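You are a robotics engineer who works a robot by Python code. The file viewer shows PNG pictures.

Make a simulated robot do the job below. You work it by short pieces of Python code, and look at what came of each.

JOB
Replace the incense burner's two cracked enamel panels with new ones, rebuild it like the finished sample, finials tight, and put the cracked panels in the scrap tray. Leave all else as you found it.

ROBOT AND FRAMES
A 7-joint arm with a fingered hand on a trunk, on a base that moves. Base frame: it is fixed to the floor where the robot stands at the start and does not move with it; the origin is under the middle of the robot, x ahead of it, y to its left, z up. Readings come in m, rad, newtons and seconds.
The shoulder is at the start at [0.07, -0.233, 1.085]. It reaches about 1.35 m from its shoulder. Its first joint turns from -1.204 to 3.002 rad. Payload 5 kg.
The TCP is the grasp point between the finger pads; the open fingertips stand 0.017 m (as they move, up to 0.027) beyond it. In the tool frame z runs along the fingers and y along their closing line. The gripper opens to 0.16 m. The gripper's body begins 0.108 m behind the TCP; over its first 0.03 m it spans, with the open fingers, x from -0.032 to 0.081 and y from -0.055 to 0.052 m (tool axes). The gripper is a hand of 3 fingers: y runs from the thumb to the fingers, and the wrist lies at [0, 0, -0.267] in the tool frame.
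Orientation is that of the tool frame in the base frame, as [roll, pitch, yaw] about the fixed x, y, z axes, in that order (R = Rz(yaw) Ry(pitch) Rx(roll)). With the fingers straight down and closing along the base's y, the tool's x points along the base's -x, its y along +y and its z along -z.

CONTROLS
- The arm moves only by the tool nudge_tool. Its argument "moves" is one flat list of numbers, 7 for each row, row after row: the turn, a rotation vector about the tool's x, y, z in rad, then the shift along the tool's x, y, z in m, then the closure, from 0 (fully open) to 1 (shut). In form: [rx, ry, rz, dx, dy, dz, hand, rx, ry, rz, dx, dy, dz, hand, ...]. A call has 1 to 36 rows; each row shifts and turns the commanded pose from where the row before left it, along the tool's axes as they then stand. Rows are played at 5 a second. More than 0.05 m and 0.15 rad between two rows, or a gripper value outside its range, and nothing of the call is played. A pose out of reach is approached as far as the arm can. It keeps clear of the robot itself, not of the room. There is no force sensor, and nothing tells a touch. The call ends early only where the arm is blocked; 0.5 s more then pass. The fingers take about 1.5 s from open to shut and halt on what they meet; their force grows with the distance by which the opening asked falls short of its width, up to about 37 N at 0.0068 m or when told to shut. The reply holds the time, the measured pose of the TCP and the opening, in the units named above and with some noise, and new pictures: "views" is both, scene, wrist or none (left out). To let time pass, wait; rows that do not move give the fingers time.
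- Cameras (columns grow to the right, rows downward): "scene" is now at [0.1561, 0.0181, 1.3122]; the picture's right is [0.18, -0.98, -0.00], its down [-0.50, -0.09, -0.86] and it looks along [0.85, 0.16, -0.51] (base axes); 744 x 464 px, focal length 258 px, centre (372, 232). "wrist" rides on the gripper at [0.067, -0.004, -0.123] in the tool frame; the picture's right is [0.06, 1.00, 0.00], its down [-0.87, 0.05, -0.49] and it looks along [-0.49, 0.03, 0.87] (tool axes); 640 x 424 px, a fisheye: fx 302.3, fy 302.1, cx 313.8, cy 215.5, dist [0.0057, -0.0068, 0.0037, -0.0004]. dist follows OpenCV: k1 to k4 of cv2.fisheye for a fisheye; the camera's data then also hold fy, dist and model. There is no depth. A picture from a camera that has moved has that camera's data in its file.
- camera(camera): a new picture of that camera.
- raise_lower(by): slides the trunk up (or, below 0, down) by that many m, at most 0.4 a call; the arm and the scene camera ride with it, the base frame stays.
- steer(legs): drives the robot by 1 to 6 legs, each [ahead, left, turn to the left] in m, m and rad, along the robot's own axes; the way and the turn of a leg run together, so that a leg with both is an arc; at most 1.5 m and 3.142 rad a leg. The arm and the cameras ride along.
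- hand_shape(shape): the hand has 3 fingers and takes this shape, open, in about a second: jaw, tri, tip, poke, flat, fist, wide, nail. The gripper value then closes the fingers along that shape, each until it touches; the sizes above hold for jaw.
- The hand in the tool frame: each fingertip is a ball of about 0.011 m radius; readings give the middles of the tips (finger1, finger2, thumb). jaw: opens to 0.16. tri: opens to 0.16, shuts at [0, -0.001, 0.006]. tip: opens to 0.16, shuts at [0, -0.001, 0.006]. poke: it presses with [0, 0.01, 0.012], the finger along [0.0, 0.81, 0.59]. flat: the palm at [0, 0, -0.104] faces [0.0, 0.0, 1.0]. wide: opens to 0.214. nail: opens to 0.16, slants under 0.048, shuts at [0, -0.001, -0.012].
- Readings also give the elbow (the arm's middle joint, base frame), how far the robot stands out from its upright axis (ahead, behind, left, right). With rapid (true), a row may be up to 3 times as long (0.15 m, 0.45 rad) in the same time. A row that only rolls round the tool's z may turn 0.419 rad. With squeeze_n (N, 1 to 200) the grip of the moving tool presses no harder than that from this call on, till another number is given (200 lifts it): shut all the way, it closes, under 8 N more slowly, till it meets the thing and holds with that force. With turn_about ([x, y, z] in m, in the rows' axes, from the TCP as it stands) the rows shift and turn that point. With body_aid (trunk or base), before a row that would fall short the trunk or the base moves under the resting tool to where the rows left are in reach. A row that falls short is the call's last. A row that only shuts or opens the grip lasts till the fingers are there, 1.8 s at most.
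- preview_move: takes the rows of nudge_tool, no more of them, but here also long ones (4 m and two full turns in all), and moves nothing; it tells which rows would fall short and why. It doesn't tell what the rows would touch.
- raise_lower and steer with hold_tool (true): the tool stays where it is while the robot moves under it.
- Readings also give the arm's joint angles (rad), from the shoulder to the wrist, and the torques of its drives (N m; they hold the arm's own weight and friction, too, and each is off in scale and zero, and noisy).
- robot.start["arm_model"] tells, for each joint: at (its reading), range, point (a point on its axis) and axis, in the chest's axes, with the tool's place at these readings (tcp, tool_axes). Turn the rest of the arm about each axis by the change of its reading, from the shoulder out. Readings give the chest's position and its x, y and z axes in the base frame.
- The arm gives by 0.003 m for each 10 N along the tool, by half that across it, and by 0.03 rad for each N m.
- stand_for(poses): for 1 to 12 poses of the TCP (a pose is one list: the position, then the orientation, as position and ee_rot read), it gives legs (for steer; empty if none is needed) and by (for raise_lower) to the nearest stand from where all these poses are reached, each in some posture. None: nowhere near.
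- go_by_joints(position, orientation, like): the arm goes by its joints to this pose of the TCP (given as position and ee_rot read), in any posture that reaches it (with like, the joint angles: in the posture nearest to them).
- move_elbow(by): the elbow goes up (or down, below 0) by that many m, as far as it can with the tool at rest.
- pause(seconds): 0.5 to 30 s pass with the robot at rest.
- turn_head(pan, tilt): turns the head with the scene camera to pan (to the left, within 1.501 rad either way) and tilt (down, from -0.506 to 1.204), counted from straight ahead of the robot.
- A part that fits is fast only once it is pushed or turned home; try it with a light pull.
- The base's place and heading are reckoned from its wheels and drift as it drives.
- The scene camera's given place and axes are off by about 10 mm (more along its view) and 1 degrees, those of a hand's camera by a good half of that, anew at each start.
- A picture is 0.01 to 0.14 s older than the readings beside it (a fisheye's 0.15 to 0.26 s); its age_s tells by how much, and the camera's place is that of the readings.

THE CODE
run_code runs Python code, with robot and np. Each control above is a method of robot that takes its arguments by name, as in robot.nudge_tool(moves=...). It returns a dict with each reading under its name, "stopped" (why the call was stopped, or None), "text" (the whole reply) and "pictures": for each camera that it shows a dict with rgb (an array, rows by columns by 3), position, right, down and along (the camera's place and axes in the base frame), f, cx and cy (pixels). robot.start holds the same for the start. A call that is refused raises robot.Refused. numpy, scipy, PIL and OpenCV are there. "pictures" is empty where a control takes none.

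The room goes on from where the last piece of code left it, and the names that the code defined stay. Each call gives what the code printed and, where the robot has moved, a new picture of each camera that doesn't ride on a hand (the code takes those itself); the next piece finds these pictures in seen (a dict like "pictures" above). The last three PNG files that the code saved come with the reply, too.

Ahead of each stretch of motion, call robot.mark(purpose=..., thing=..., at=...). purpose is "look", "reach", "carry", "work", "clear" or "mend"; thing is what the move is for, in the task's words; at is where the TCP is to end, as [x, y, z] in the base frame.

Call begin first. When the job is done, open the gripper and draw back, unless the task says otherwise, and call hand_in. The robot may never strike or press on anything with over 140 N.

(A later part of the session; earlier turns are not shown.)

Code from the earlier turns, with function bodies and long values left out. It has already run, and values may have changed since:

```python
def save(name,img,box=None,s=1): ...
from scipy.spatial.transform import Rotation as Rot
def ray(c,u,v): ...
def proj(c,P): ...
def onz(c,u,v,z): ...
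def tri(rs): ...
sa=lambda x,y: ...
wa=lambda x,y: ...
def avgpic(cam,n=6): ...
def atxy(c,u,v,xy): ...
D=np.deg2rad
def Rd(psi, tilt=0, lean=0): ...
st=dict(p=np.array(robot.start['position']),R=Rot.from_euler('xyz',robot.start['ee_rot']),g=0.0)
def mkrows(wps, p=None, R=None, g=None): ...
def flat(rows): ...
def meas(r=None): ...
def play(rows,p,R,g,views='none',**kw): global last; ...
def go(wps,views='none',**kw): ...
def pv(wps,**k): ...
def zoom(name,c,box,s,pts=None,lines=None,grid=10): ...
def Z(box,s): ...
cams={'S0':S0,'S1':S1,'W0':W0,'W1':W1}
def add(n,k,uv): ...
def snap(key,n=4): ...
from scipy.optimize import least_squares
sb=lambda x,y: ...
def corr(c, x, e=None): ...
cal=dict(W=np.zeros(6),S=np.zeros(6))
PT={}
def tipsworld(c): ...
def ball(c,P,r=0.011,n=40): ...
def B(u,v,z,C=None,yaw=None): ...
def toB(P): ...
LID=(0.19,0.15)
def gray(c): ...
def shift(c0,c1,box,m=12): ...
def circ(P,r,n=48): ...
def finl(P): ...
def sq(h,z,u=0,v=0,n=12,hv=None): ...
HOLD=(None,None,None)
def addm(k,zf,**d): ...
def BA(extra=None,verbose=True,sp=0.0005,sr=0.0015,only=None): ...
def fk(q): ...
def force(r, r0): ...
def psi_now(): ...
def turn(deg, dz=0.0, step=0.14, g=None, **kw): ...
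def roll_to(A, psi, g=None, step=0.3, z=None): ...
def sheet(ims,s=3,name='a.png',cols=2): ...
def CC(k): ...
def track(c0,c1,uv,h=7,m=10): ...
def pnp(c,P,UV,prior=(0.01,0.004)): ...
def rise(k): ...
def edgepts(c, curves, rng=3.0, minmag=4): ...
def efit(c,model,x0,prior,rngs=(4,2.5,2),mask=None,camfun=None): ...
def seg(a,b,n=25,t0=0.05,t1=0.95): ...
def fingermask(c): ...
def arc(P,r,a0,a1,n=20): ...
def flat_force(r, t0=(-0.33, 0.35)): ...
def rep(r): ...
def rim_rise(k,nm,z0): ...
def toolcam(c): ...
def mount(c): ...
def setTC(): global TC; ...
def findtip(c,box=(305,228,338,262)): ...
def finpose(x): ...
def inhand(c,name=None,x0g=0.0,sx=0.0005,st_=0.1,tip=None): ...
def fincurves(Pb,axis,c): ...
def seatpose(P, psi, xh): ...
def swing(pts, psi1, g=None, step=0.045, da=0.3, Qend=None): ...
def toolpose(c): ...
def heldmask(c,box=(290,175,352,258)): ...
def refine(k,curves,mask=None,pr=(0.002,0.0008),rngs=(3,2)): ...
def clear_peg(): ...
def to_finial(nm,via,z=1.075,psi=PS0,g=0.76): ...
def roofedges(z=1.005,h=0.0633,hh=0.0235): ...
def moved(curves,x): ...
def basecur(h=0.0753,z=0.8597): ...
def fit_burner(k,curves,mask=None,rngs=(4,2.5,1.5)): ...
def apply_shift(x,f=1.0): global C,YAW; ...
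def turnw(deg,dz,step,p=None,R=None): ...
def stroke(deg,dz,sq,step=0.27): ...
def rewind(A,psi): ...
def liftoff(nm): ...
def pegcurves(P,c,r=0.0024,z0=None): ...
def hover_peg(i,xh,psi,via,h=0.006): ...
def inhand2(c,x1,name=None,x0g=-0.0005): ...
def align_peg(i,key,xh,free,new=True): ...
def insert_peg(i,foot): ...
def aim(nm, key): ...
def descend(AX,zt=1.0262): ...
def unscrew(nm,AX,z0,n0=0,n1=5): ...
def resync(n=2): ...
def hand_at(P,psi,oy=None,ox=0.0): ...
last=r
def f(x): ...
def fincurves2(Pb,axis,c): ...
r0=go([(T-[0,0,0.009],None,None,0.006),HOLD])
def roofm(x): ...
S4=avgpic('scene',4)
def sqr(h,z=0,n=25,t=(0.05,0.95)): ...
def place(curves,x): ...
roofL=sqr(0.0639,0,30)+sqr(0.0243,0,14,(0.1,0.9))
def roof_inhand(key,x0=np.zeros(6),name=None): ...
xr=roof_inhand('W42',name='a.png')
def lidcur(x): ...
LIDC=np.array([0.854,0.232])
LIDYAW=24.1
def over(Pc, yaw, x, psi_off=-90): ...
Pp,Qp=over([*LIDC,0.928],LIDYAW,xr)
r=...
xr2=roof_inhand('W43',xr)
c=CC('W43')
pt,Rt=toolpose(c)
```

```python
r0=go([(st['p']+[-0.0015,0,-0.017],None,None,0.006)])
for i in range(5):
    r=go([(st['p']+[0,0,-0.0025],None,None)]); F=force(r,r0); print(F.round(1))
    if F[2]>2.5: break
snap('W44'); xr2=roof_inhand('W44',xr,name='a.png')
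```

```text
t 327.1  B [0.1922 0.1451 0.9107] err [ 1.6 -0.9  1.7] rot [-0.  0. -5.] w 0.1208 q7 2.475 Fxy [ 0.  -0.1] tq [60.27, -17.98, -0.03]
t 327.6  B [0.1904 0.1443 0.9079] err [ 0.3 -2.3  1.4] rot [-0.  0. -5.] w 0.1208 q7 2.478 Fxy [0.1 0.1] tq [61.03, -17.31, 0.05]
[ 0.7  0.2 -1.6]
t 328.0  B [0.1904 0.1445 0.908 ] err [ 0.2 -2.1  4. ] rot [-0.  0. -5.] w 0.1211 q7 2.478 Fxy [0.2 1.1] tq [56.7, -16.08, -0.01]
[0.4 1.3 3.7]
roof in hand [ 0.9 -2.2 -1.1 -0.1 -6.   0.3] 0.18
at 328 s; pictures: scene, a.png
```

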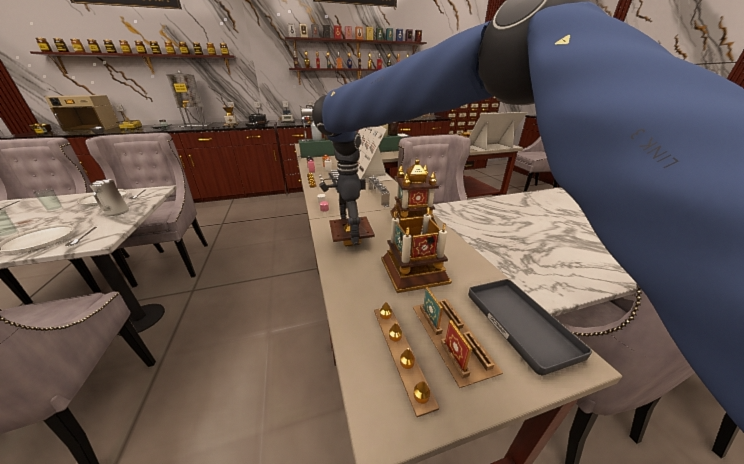

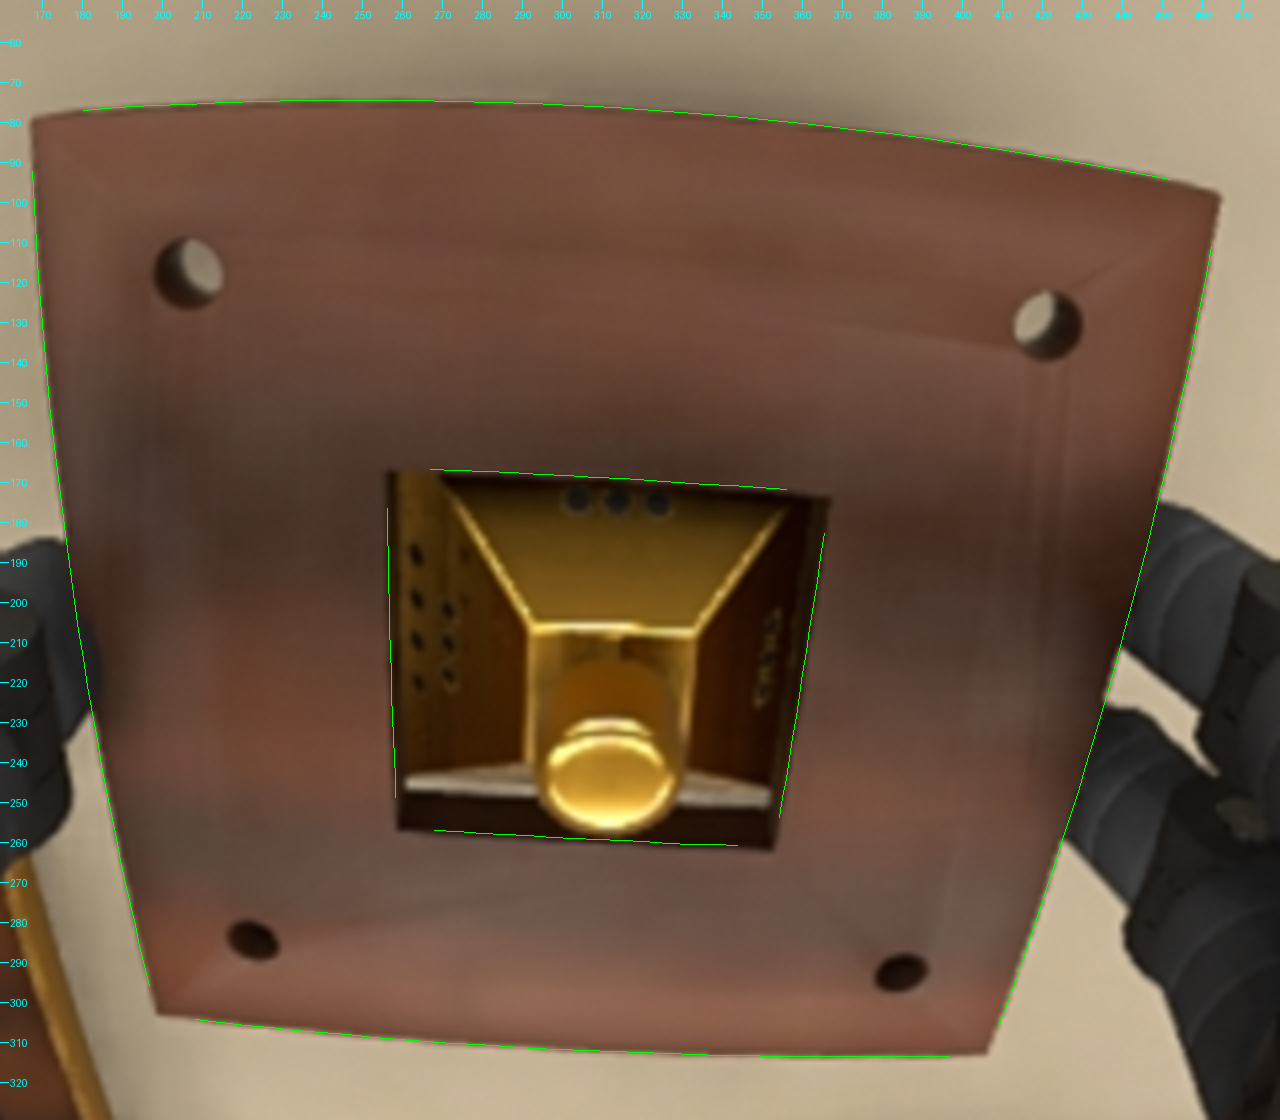

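```python
robot.mark(purpose='clear',thing="incense burner's roof plate",at=list(st['p']+[0,0,0.06]))
r=go([(st['p']+[0,0,0.0015],None,None),(None,None,0.05)])
snap('W45'); xs=roof_inhand('W45',xr2)
pt,Rt=toolpose(CC('W45')); ROOFP=pt+Rt.apply(xs[:3]); ROOFR=Rt*Rot.from_rotvec(xs[3:6]); print(ROOFP,(ROOFR*Rd(0).inv()).as_euler('xyz',degrees=True),'cmd',st['p'])
ROOFCMD=(st['p'].copy(),st['R'])
if abs(xs[3])<0.04 and abs(xs[4])<0.04:
    C=B(-0.0022,-0.0006,0)[:2]; YAW=24.45
    robot.mark(purpose='reach',thing="cracked teal panel",at=list(B(0,0.046,0.988)))
    p0=st['p'].copy()
    r=go([(p0+[0,0,0.055],None,None,0.028)])
    r=go(swing([p0+[-0.01,-0.02,0.15],B(0.03,0.06,1.075),B(0,0.046,1.05)],YAW,g=0.80,step=0.035,da=0.2)+[HOLD,HOLD],rapid=True)
    snap('W46'); save('w.png',cams['W46']['rgb'],None,2)
```

```text
t 329.5  B [0.1906 0.1447 0.9075] err [ 0.3 -1.9  2. ] rot [-0.  0. -5.] w 0.1526 q7 2.477 Fxy [-0.2  0.2] tq [59.21, -17.13, 0.02]
roof in hand [ 1.6 -1.8 -1.  -5.6 -4.4  5.2] 0.2
[0.853  0.2314 0.9082] [  0.3862  -0.5172 -66.387 ] cmd [0.8551 0.232  0.9055]
t 330.4  B [0.1935 0.1433 0.9624] err [ 1.6 -3.3  1.9] rot [ 1.  1. -5.] w 0.1528 q7 2.421 Fxy [0.4 0.2] tq [58.39, -17.99, -0.07]
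t 333.4  B [-0.0008  0.0444  1.052 ] err [-0.1 -1.8  2. ] rot [ 1.  0. -2.] w 0.0329 q7 1.124 Fxy [0.4 0.7] tq [45.86, -19.0, 0.1]
at 333 s; pictures: scene, w.png
```

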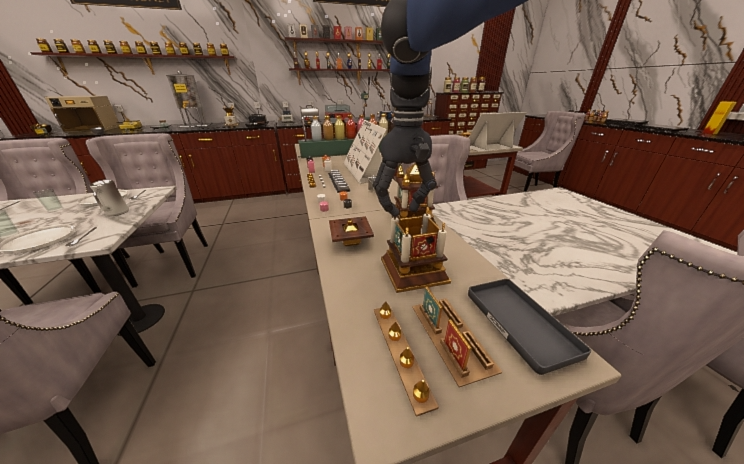

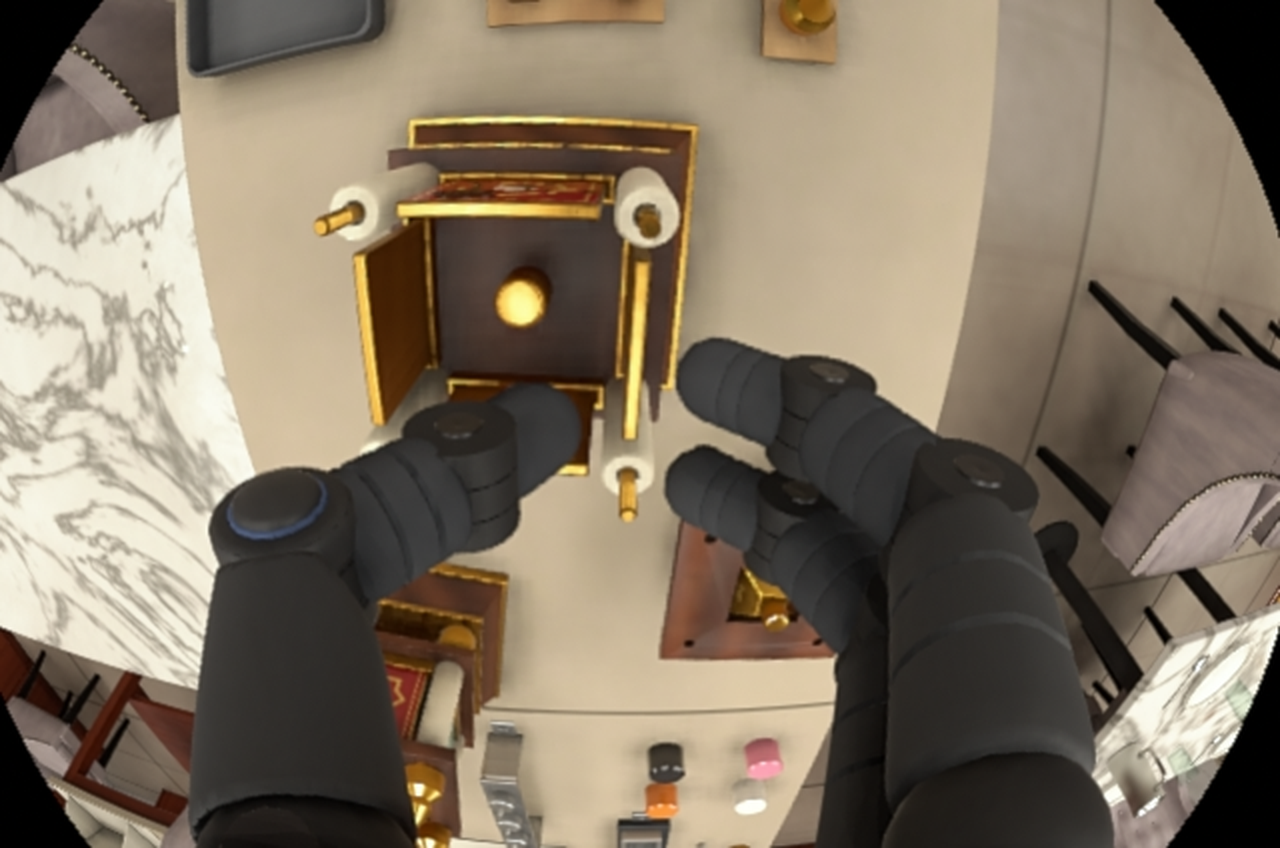

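```python
def rectB(u0,u1,v0,v1,z,n=14,t=(0.08,0.92)):
    cs=[(u0,v0),(u1,v0),(u1,v1),(u0,v1),(u0,v0)]
    return [seg(B(*a,z),B(*b,z),n,*t) for a,b in zip(cs,cs[1:])]
c=CC('W46')
bcur=basecur()
x=fit_burner('W46',[bcur[2],bcur[3]],rngs=(3,2))
zoom('a.png',c,(150,50,360,270),6)
z46=Z((150,50),6)
pt,Rt=toolpose(c); print('true-cmd',((pt-st['p'])*1000).round(1))
```

```text
W46 burner shift mm/mrad [ 1.8 -1.7 -1.8] res 0.16
true-cmd [-0.8 -2.2  2.9]
at 333 s; pictures: a.png
```

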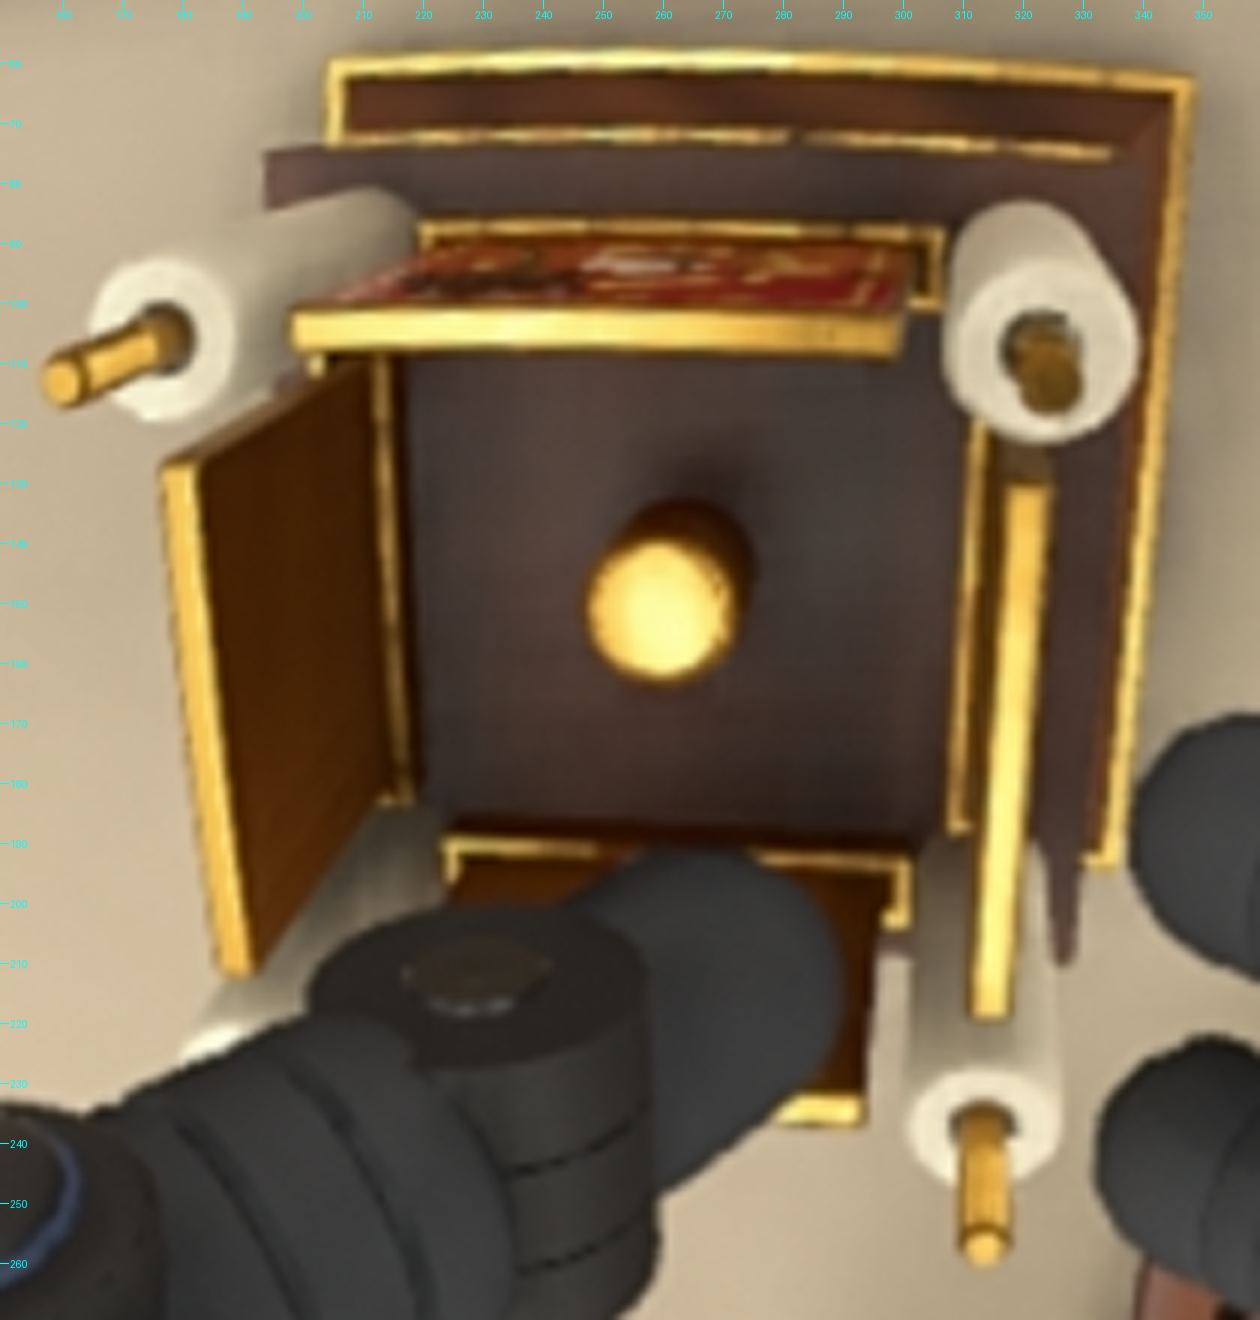

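```python
for n,a,zs in [('studNL',(1052,380),[1.020]),('studFL',(985,1246),[1.020]),('studNR',(63,381),[1.020]),
  ('Ln',(1029,487),[0.993,0.996]),('Lf',(989,1018),[0.993,0.996]),('Nr',(293,331),[0.993,0.996]),('Nl',(903,334),[0.993,0.996]),('Rn',(181,463),[0.993,0.996]),('Rf',(236,975),[0.993,0.996]),
  ('sockN or',(419,224),[0.930,0.934]),('sockN ol',(945,229),[0.930,0.934]),('sockN il',(943,311),[0.930,0.934]),('sockL if',(948,832),[0.930,0.934]),('sockF ir',(443,837),[0.930,0.934]),('sockF il',(912,858),[0.930,0.934]),('sockF ol',(908,929),[0.930,0.934]),('sockR if',(415,806),[0.930,0.934]),('plat NR',(264,153),[0.9245])]:
    print(n,[toB(onz(c,*z46(*a),z))[:2] for z in zs])
```

```text
studNL [array([-0.046 ,  0.0477])]
studFL [array([0.046 , 0.0476])]
studNR [array([-0.0453, -0.044 ])]
Ln [array([-0.03  ,  0.0476]), array([-0.0307,  0.0475])]
Lf [array([0.033 , 0.0474]), array([0.0313, 0.0473])]
Nr [array([-0.0451, -0.0303]), array([-0.0455, -0.0291])]
Nl [array([-0.0453,  0.0339]), array([-0.0458,  0.034 ])]
Rn [array([-0.0309, -0.0444]), array([-0.0316, -0.043 ])]
Rf [array([ 0.0326, -0.0447]), array([ 0.0309, -0.0433])]
sockN or [array([-0.0504, -0.0351]), array([-0.0508, -0.0339])]
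sockN ol [array([-0.0508,  0.0368]), array([-0.0511,  0.0368])]
sockN il [array([-0.0395,  0.0371]), array([-0.04  ,  0.0372])]
sockL if [array([0.0377, 0.042 ]), array([0.0359, 0.042 ])]
sockF ir [array([ 0.0423, -0.0353]), array([ 0.0405, -0.0341])]
sockF il [array([0.0422, 0.0369]), array([0.0404, 0.0369])]
sockF ol [array([0.0542, 0.0368]), array([0.0522, 0.0368])]
sockR if [array([ 0.0373, -0.0395]), array([ 0.0355, -0.0382])]
plat NR [array([-0.0611, -0.06  ])]
at 333 s; pictures: none, as the robot has not moved
```

```python
st['p']=st['p']+[-0.0005,-0.002,0.0022]   # re-base my bookkeeping on the readings
C=B(0.0003,0.0010,0)[:2]
T=B(0.0003,0.0465,0.985)
r0=go([(T+[0,0,0.012],None,0.82,0.02),(T,None,0.82,0.006)])
r=go([(None,None,1.0)],squeeze_n=10); print(r['fingertips'])
snap('W47')
robot.mark(purpose='carry',thing="cracked teal panel",at=list(B(-0.15,-0.148,0.895)))
r=go([(T+[0,0,0.012],None,None,0.004)]); F=force(r,r0); print(F.round(1))
if F[2]>-5:
    r=go([(T+[0,0,0.04],None,None,0.014),(T+[0,0,0.105],None,None,0.025),HOLD]); print(r['fingertips'])
snap('W48')
sheet([cams[k]['rgb'][60:320,220:400] for k in ['W47','W48']],4)
S4=avgpic('scene',4); zoom('b.png',S4,(365,140,465,290),7)
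```

```text
t 335.0  B [0.0004 0.0462 0.9842] err [ 0.2 -0.2 -0.8] rot [ 1.  0. -2.] w 0.029 q7 1.176 Fxy [-0.6  0.5] tq [47.73, -17.28, -0.03]
t 337.1  B [-0.0001  0.046   0.984 ] err [-0.1 -0.6 -1. ] rot [ 1.  0. -2.] w 0.0011 q7 1.176 Fxy [0.1 0.2] tq [48.65, -17.28, -0.03]
[[0.015, 0.0123, 0.0057], [-0.0158, 0.0117, 0.0067], [0.0, -0.0113, 0.0047]]
t 338.1  B [-0.0001  0.0466  0.995 ] err [-0.4 -0.  -2. ] rot [ 0.  1. -5.] w 0.0011 q7 1.169 Fxy [0.3 0.4] tq [47.11, -18.67, -0.12]
[-0.2 -0.4 -0.1]
t 339.6  B [0.0006 0.0471 1.0884] err [ 0.1  0.7 -1.6] rot [-0. -1. -4.] w 0.0011 q7 1.094 Fxy [0.4 0.2] tq [45.33, -19.28, 0.01]
[[0.015, 0.0123, 0.0057], [-0.0152, 0.0106, 0.0077], [0.0, -0.0113, 0.0047]]
at 340 s; pictures: scene, a.png, b.png
```

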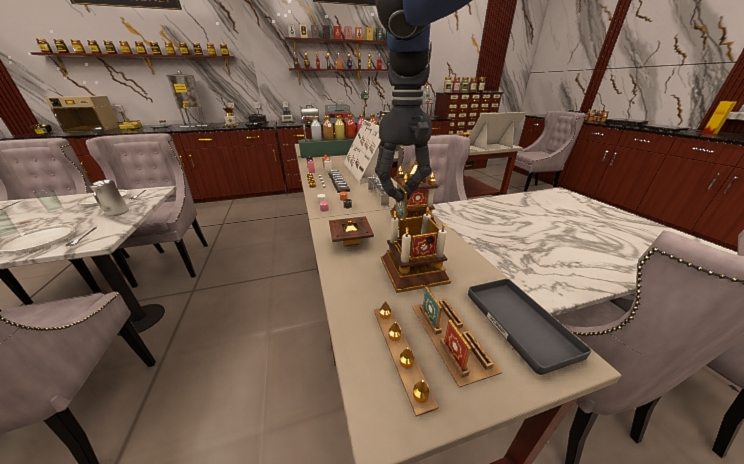

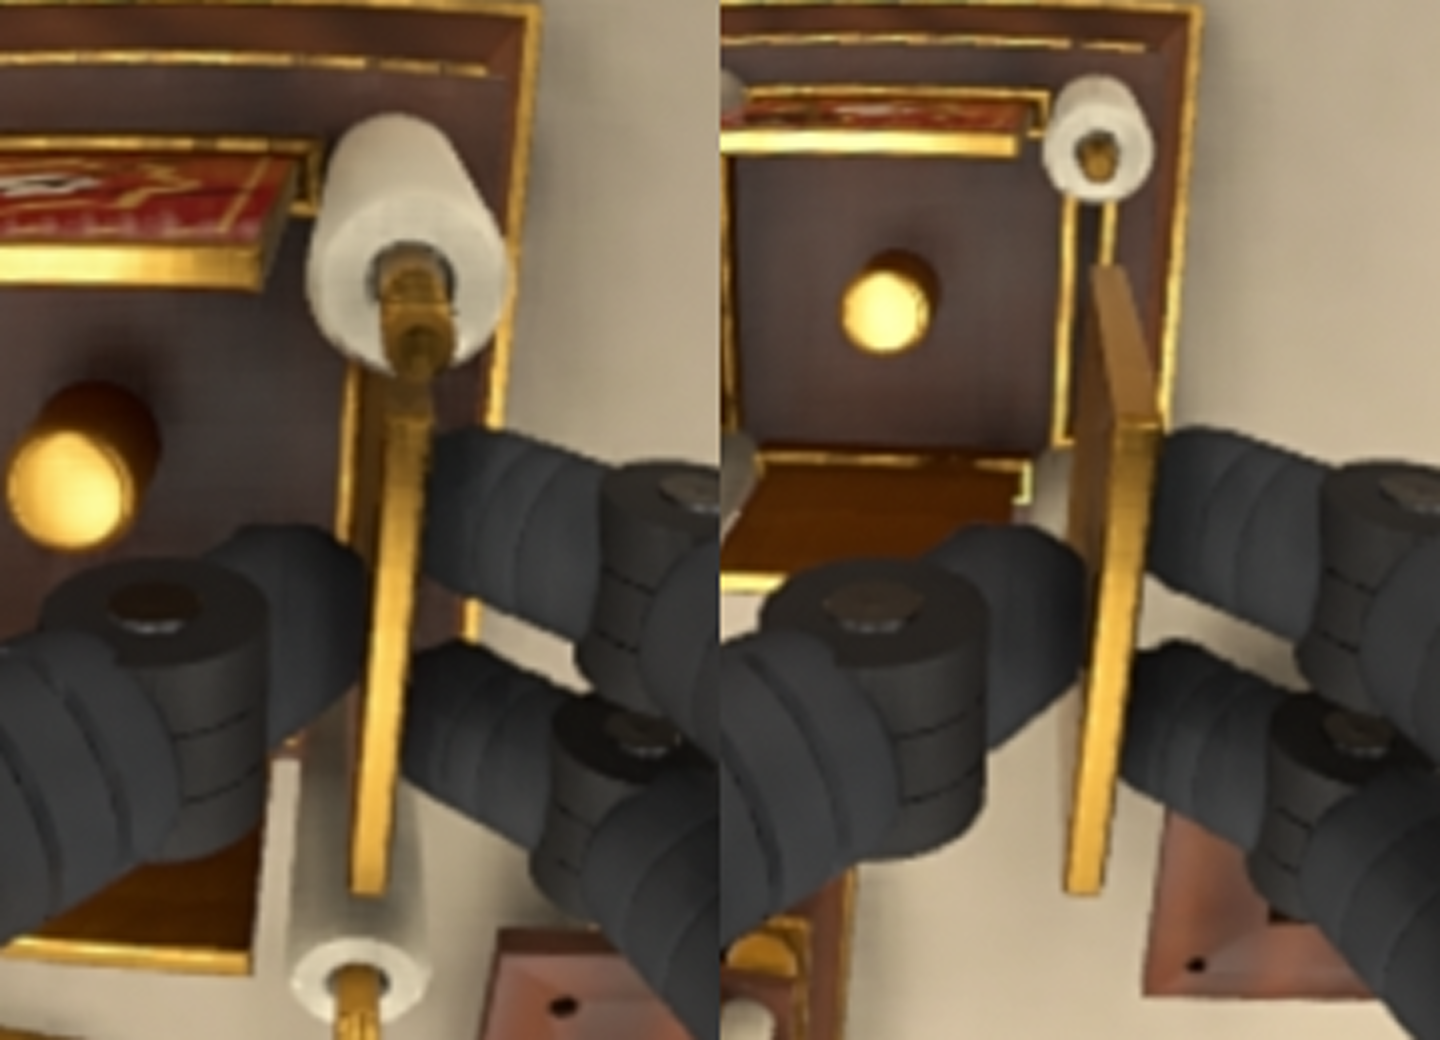

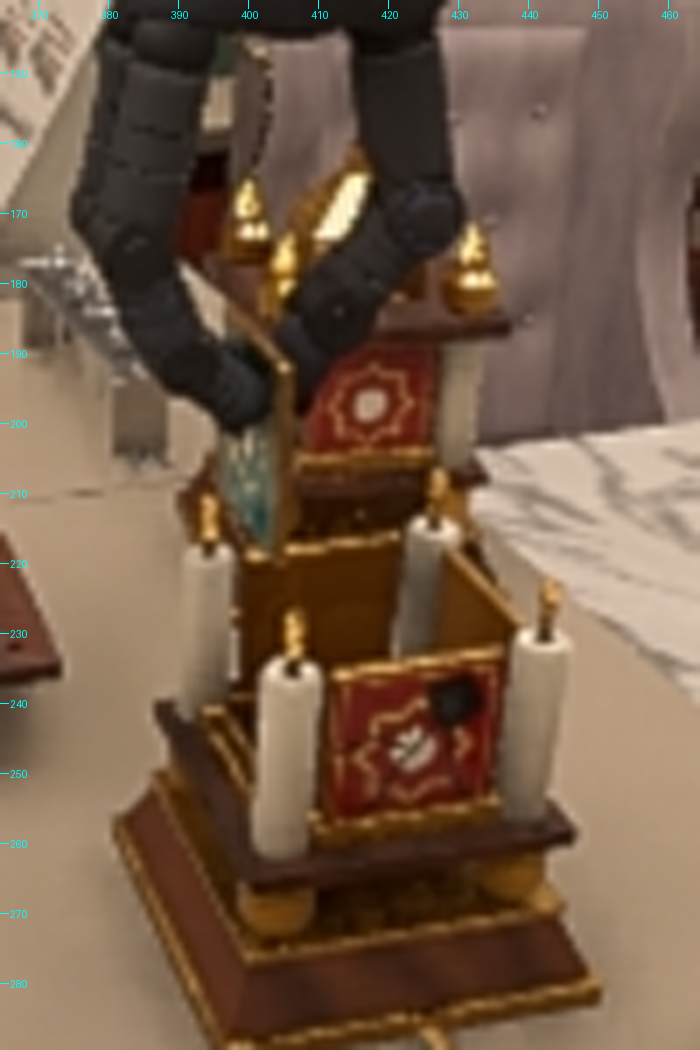

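```python
PW,PH,PTH=0.063,0.070,0.0045
# panel frame: origin at the middle of the top edge, x along the width, y through it, z down (as the tool's axes)
def pancur(full=True):
    w,t,h=PW/2,PTH/2,PH
    cs=[seg([w,-t,0],[-w,-t,0],24),seg([w,t,0],[-w,t,0],24),seg([w,-t,0],[w,t,0],6,.2,.8),seg([-w,-t,0],[-w,t,0],6,.2,.8)]
    if full: cs+=[seg([w,-t,0],[w,-t,h],18),seg([w,t,0],[w,t,h],18),seg([w,-t,h],[w,t,h],6,.2,.8)]
    return cs
def pan_inhand(key,x0,name=None,rngs=(3,2,1.5),full=True,pr=None):
    ct=toolcam(cams[key]); x,sd,res=efit(ct,lambda x:place(pancur(full),x),x0,pr or [0.002,0.002,0.002,0.05,0.008,0.03],rngs=rngs)
    print('panel in hand',(x*1000).round(1),'sd',(sd*1000).round(1),round(res,2))
    if name: zoom(name,ct,(270,110,370,300),6,lines=place(pancur(),x))
    return x
def pan_init(key,top_near,top_far,bot_near):
    ct=toolcam(cams[key]); Pm=np.array([[PW/2,0,0],[-PW/2,0,0],[PW/2,0,PH]]); UV=np.array([top_near,top_far,bot_near],float)
    f=lambda x: np.concatenate([(proj(ct,place([Pm],x)[0])-UV).ravel(),(x-[0,0,-0.01,0,0,0])/[0.003,0.003,0.003,0.2,0.01,0.05]])
    return least_squares(f,[0,0,-0.01,0,0,0],x_scale=0.01).x
zs=lambda X,Y:(220+(X-720)/4-.5,60+Y/4-.5)
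x0=pan_init('W48',zs(1137,420),zs(1083,893),zs(1107,266)); print(x0)
xp=pan_inhand('W48',x0,'a.png')
for k,pts in [('W25',[(220,385),(505,330)]),('W36',[(157,407),(425,395),(445,553)]),('W46',[(190,75),(383,35)])]:
    for a in pts: print(k,toB(onz(CC(k),*wa(*a),0.872)))
c=corr(avgpic('scene',2),cal['S'])
for a in [(469,289),(508,279),(591,351),(540,368)]: print(toB(onz(c,*a,0.872)))
zoom('b.png',cams['W25'],(95,150,290,265),6)
```

```text
[-0.0007  0.0014 -0.0095  0.0326  0.0038  0.0276]
panel in hand [  0.5   1.7 -11.1  34.4  -2.3  28.3] sd [0.1 0.  0.2 2.  1.7 2. ] 0.15
W25 [-0.3378 -0.1056  0.872 ]
W25 [-0.1212 -0.0868  0.872 ]
W36 [-0.3378 -0.1039  0.872 ]
W36 [-0.1169 -0.0858  0.872 ]
W36 [-0.1168 -0.2079  0.872 ]
W46 [-0.118 -0.21   0.872]
W46 [-0.1209 -0.085   0.872 ]
[-0.1269 -0.0915  0.872 ]
[-0.118  -0.2077  0.872 ]
[-0.3315 -0.2186  0.872 ]
[-0.3367 -0.1013  0.872 ]
at 340 s; pictures: a.png, b.png
```

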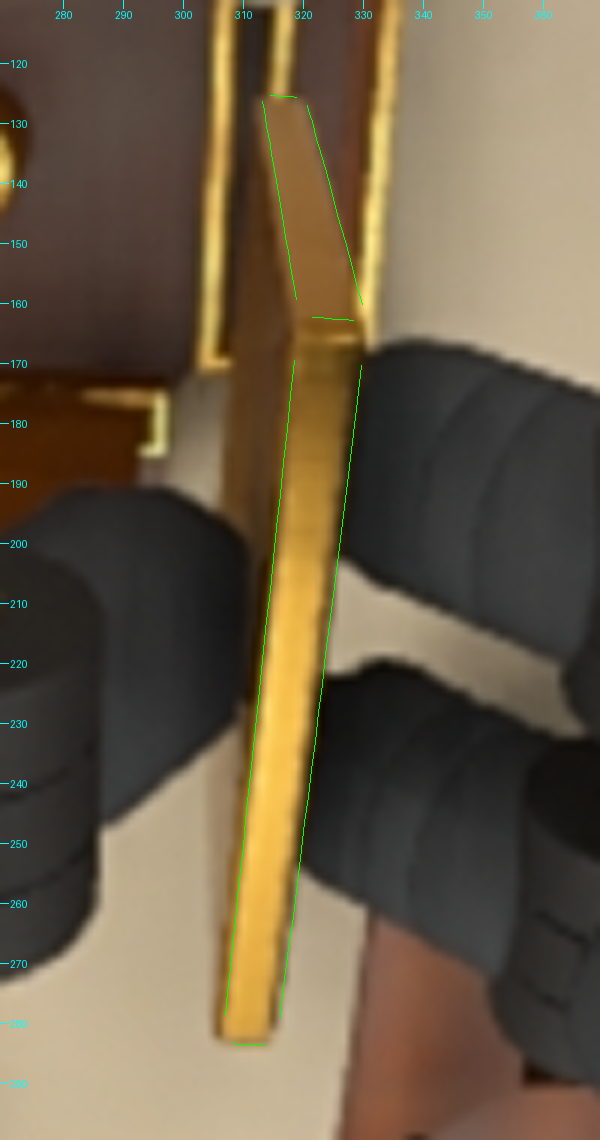

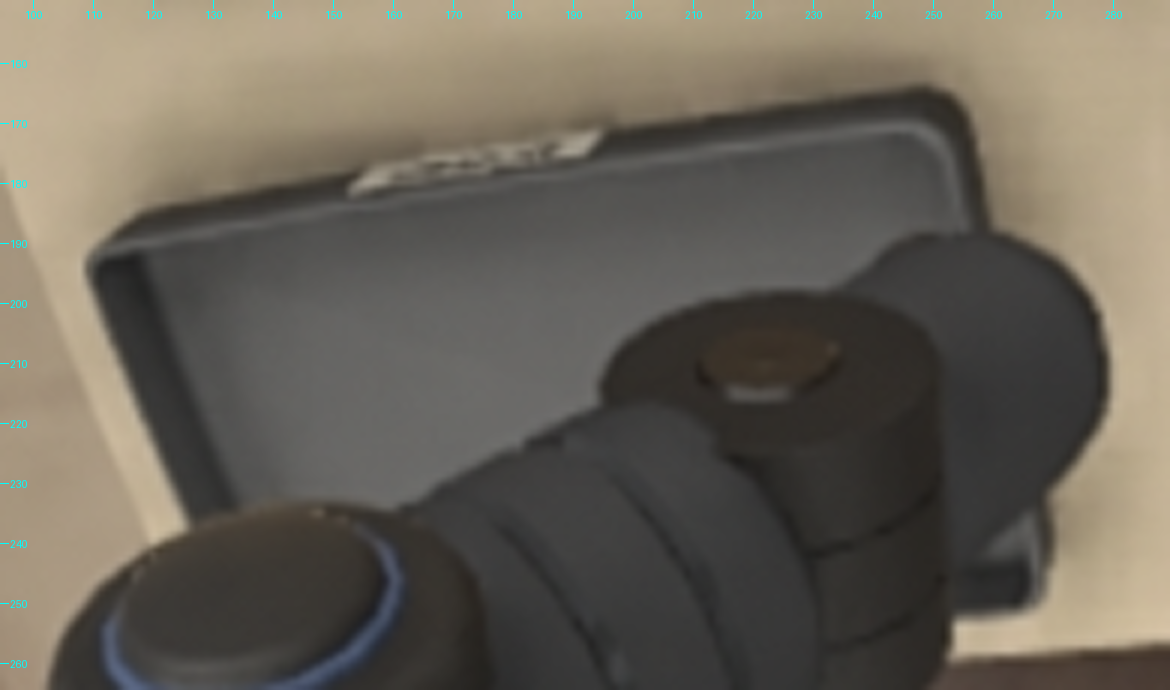

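```python
TRY=YAW+3
def traypose(u,phi,xp,h=0.0):
    P=B(u,-0.160+(u+0.336)*0.052,0.8565+h); vax=np.array([-np.sin(D(TRY)),np.cos(D(TRY)),0])
    Q=Rot.from_rotvec(vax*D(phi))*Rd(TRY+90); b=place([np.array([[0,0,PH]])],xp)[0][0]
    return P-Q.apply(b),Q
Pp,Qp=traypose(-0.314,48,xp,0.012); print(toB(Pp))
sv=dict(st); wps=swing([B(-0.09,-0.08,1.10),Pp+[0.02,0.01,0.10],Pp],TRY+90,Qend=Qp,step=0.035,da=0.15)
rows=mkrows(wps)[0]; print(len(rows),np.abs(np.linalg.norm(np.array(rows)[:,:3],axis=1)).max()); print(robot.preview_move(moves=flat(rows))['text'])
```

```text
[-0.2708 -0.1562  0.9084]
18 0.13152964650127202
every row is in reach
fingertips at the last pose, as now bent (base frame): [[0.552, -0.253, 0.912], [0.539, -0.227, 0.91], [0.56, -0.233, 0.895]]
at 340 s; pictures: scene
```

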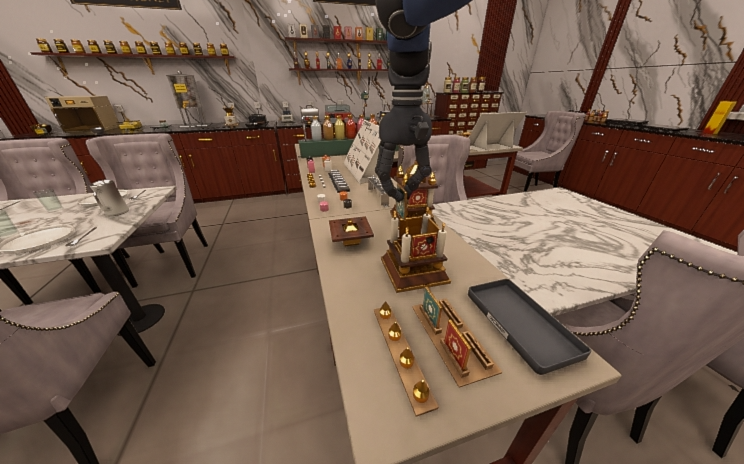

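```python
r0=go(wps+[HOLD])
for dz in [0.008,0.003,0.003,0.003]:
    r=go([(st['p']-[0,0,dz],None,None,0.004)]); F=force(r,r0); c=snap('tmp',2); s=shift(cams['W48'],c,(305,240,325,290),8); print(F.round(1),s)
    if dz<0.005 and (F[2]>2 or abs(s[0])>1.0): break
save('w.png',c['rgb'],None,1.5)
S4=avgpic('scene',4); zoom('b.png',S4,(440,220,620,390),5)
```

```text
t 343.8  B [-0.2732 -0.1522  0.9061] err [-3.8  2.7 -2.3] rot [ 7. -8. -1.] w 0.0008 q7 -1.124 Fxy [12.4  9.9] tq [51.22, -10.15, 0.01]
t 344.5  B [-0.2706 -0.154   0.8985] err [-0.7  2.1 -1.9] rot [ 7. -8. -1.] w 0.0008 q7 -1.112 Fxy [12.   9.3] tq [51.46, -10.83, -0.02]
[-0.9 -0.8 -0.4] [0.2238 0.211  0.8282]
t 345.0  B [-0.2717 -0.1548  0.8958] err [-1.4  0.9 -1.6] rot [-1.  4. -3.] w 0.0008 q7 -1.121 Fxy [12.1 10. ] tq [51.86, -10.27, -0.1]
[-0.2  0.6  0.1] [-1.041   0.524   0.8302]
at 345 s; pictures: scene, w.png, b.png
```

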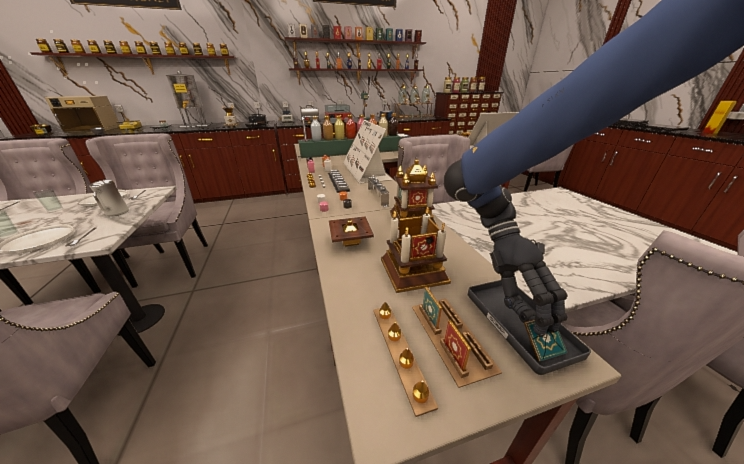

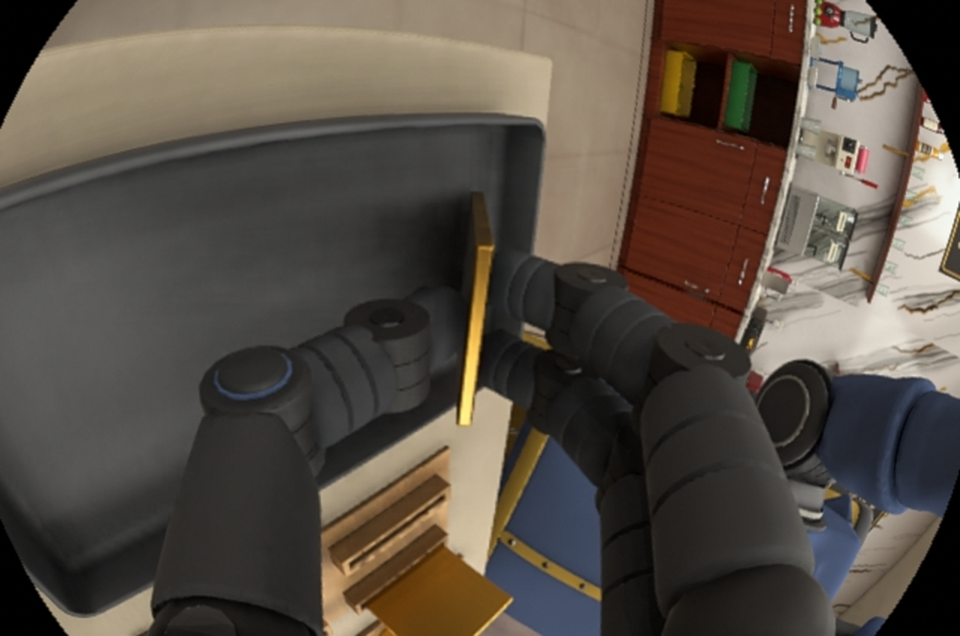

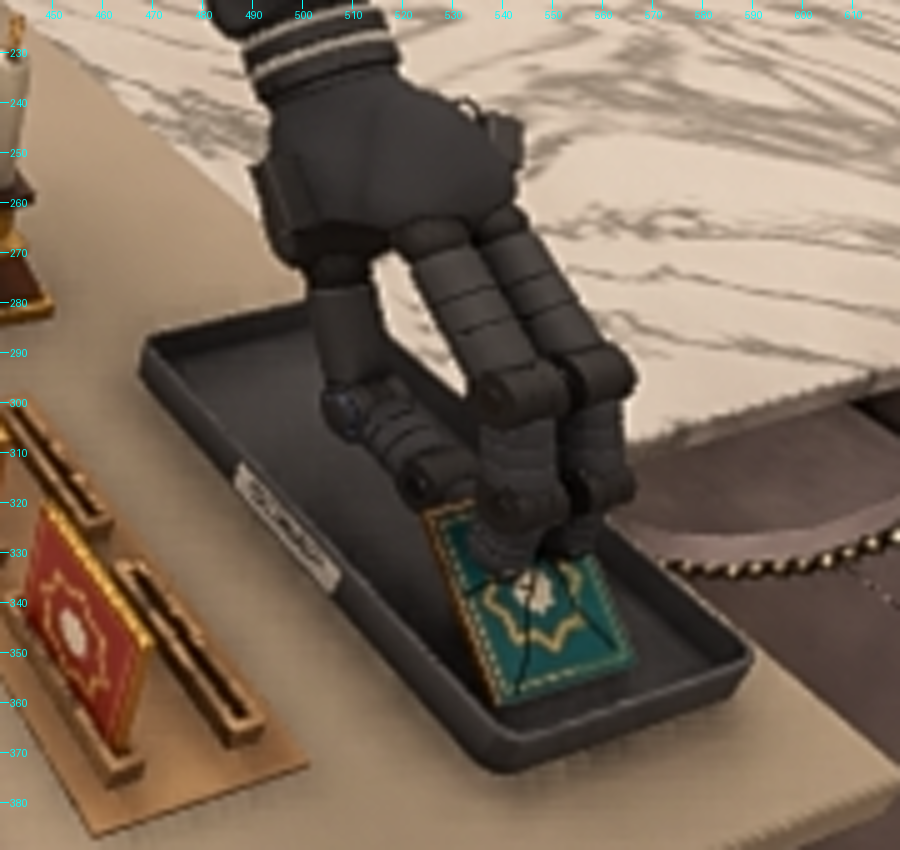

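```python
U=np.array([np.cos(D(TRY)),np.sin(D(TRY)),0])
def lay_release():
    p=st['p'].copy()
    go([(p+U*0.004-[0,0,0.005],None,None,0.004),(None,None,0.86),(p+U*0.034-[0,0,0.004],None,None,0.008),(p+U*0.05+[0,0,0.04],None,0.80,0.024)])
robot.mark(purpose='clear',thing="cracked teal panel",at=list(st['p']+U*0.05+[0,0,0.04]))
lay_release()
S4=avgpic('scene',4); zoom('b.png',S4,(440,220,620,390),5)
for n in ['tealN','tealF','redN','redF']: print(n,PT[n])
```

```text
t 347.3  B [-0.2608 -0.1528  0.8911] err [-36.7 -15.8 -46.3] rot [ 1. -6. -3.] w 0.0224 q7 -1.122 Fxy [12.5  9.8] tq [52.04, -10.42, 0.04]
tealN [ 0.5364 -0.039   0.9247]
tealF [ 0.5914 -0.0105  0.9214]
redN [ 0.452  -0.0827  0.9242]
redF [ 0.5078 -0.054   0.9237]
at 347 s; pictures: scene, b.png
```

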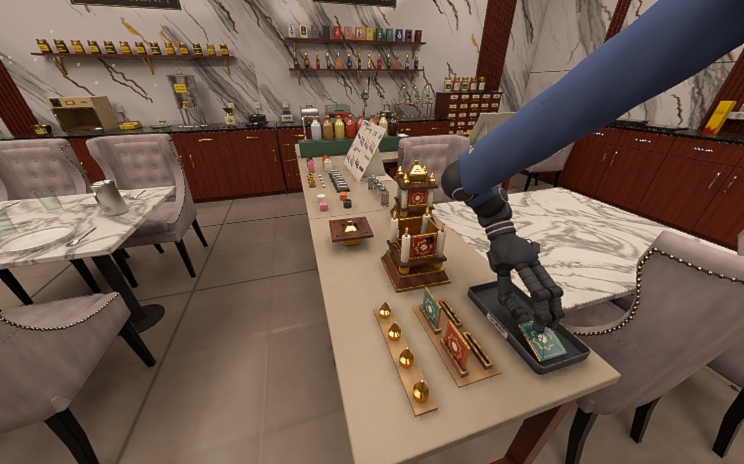

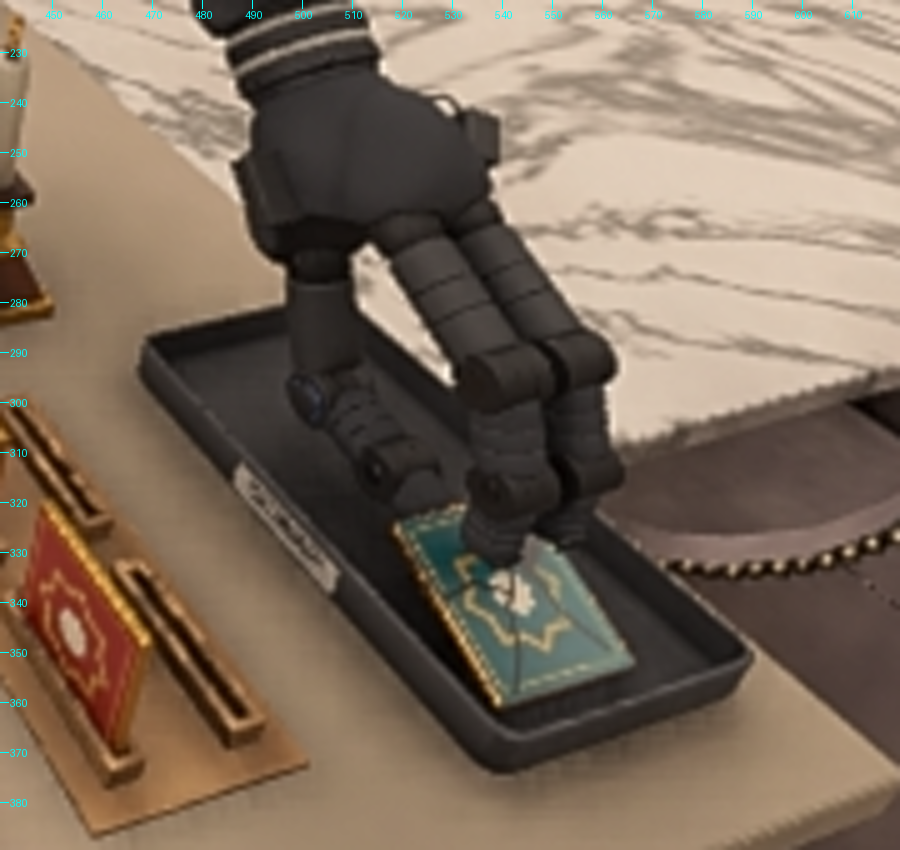

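```python
print(last['text'])
```

```text
t: 347.3
position: [0.5655, -0.2279, 0.8911]
ee_rot: [2.309, -0.002, -1.095]
gripper_width: 0.0224
shape: tri
fingertips: [[0.0159, 0.0207, 0.0064], [-0.0151, 0.0225, 0.0063], [-0.0002, -0.0235, 0.005]]
joint angles: [2.279, 0.161, -2.562, 1.854, -1.447, 1.093, -1.122]
joint torques: [52.04, 2.32, 11.27, -10.42, -2.68, 0.86, 0.04]
elbow: [0.5136, -0.3033, 1.4256]
out of reach, approached as far as the arm can: row 5 (row 5: joint 3, 5 at its end (1 is at the shoulder); short by 0.008 m and 0.0 rad)
joints allow a turn about the tool's z of: [4.014, -1.745]
trunk travel left (down, up): [-0.475, 0.465]
robot x, y, heading: [0.0018, -0.0018, 0.002]
stands out: [0.806, 0.28, 0.28, 0.391]
chest position: [0.0055, -0.0035, 1.0841]
chest axes: [[1.0, 0.0, -0.0046], [0.0, 1.0, 0.0025], [0.0046, -0.0025, 1.0]]
head pan, tilt: [0.183, 0.532]
at 347 s; pictures: none, as the robot has not moved
```

```python
def play(rows,p,R,g,views='none',**kw):
    global last
    for i in range(0,len(rows),36):
        r=robot.nudge_tool(moves=flat(rows[i:i+36]),views=views if i+36>=len(rows) else 'none',**kw)
        last=r
        if r['stopped'] or 'out of reach' in r['text']:
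            print('STOPPED',r['text']); st['p'],st['R']=meas(r); st['g']=g; raise RuntimeError('fell short')
    st['p'],st['R'],st['g']=p,R,g
    rep(r); return r
st['p'],_=meas(last); st['R']=Qp; st['g']=0.86
vax=np.array([-np.sin(D(TRY)),np.cos(D(TRY)),0])
def leanR(phi): return Rot.from_rotvec(vax*D(phi))*Rd(TRY+90)
p=st['p'].copy()
wps=[(p+U*0.03+[0,0,-0.002],leanR(30),None,0.008,0.07),(p+U*0.04+[0,0,0.06],leanR(15),0.80,0.025,0.1),HOLD]
r=pv(wps)
if 'every row' in r['text']:
    r=go(wps); print(r['joint angles'])
S4=avgpic('scene',4); zoom('b.png',S4,(440,220,620,390),5)
```

```text
9 every row is in reach
fingertips at the last pose, as now bent (base frame): [[0.588, -0.234, 0.949], [0.574, -0.207, 0.951], [0.62, -0.201, 0.94]]
t 349.5  B [-0.2211 -0.154   0.9506] err [ 1.2 -3.  -0.5] rot [ 1. -3. -2.] w 0.0298 q7 -0.756 Fxy [1.9 2.9] tq [43.01, -12.48, 0.04]
[2.475, 0.496, -2.339, 2.058, -1.199, 0.761, -0.756]
at 350 s; pictures: scene, b.png
```

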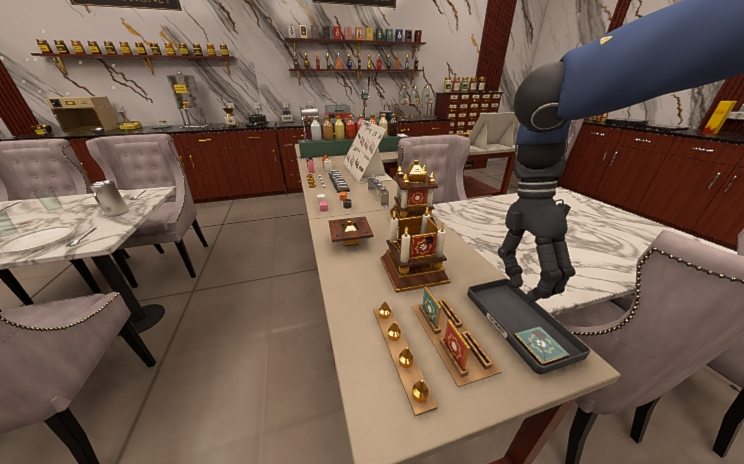

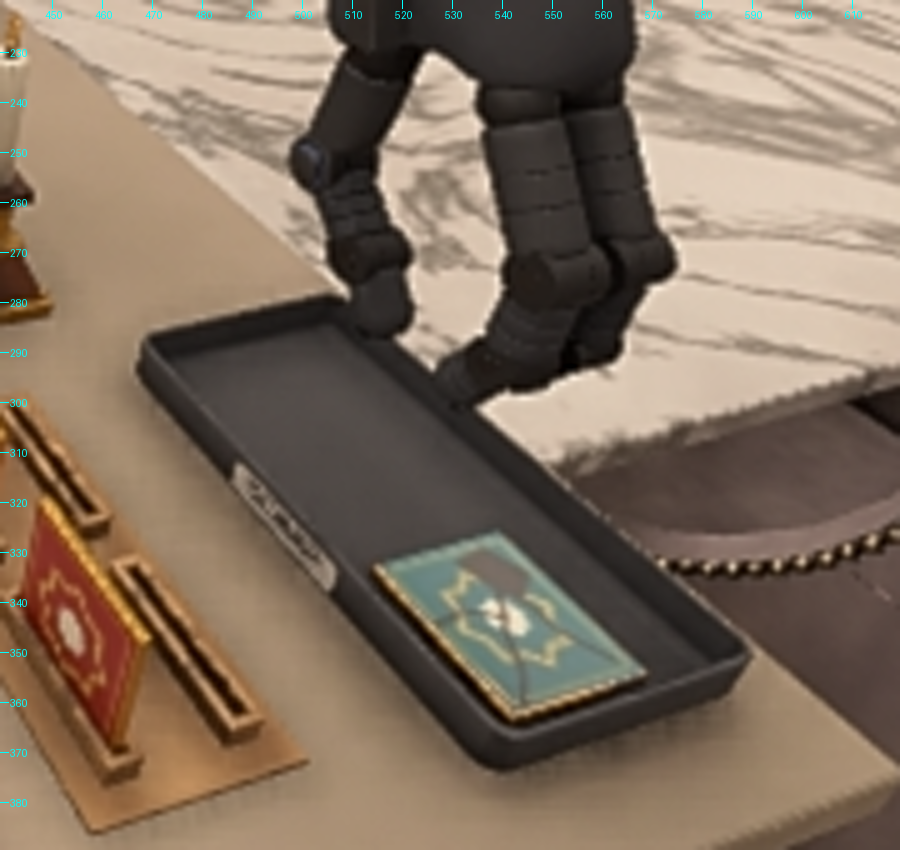

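```python
st['p']=st['p']+[0.0008,-0.002,0]
TP=np.array([0.5639,-0.0248,0.9235]); RY=27.4
robot.mark(purpose='reach',thing="new teal panel",at=list(TP-[0,0,0.0095]))
r=go(swing([st['p']+[-0.01,0.06,0.05],TP+[0,-0.02,0.075],TP+[0,0,0.04]],RY,g=0.80,step=0.035,da=0.2)+[HOLD,HOLD],rapid=True)
snap('W49'); c=CC('W49'); pt,Rt=toolpose(c)
x0=np.concatenate([Rt.inv().apply(TP-pt),(Rt.inv()*Rd(RY)).as_rotvec()]); print(x0)
zoom('b.png',toolcam(cams['W49']),(250,80,400,290),5,lines=place(pancur(),x0))
save('w.png',cams['W49']['rgb'],None,1.5)
```

```text
t 352.4  B [-0.1779  0.0317  0.9638] err [ 0.7 -0.8  0.3] rot [ 6. -5. -2.] w 0.0298 q7 1.279 Fxy [ 0.5 -0.2] tq [40.89, -13.33, 0.01]
[ 0.0009 -0.002   0.0415  0.0062  0.008  -0.0027]
at 352 s; pictures: scene, b.png, w.png
```

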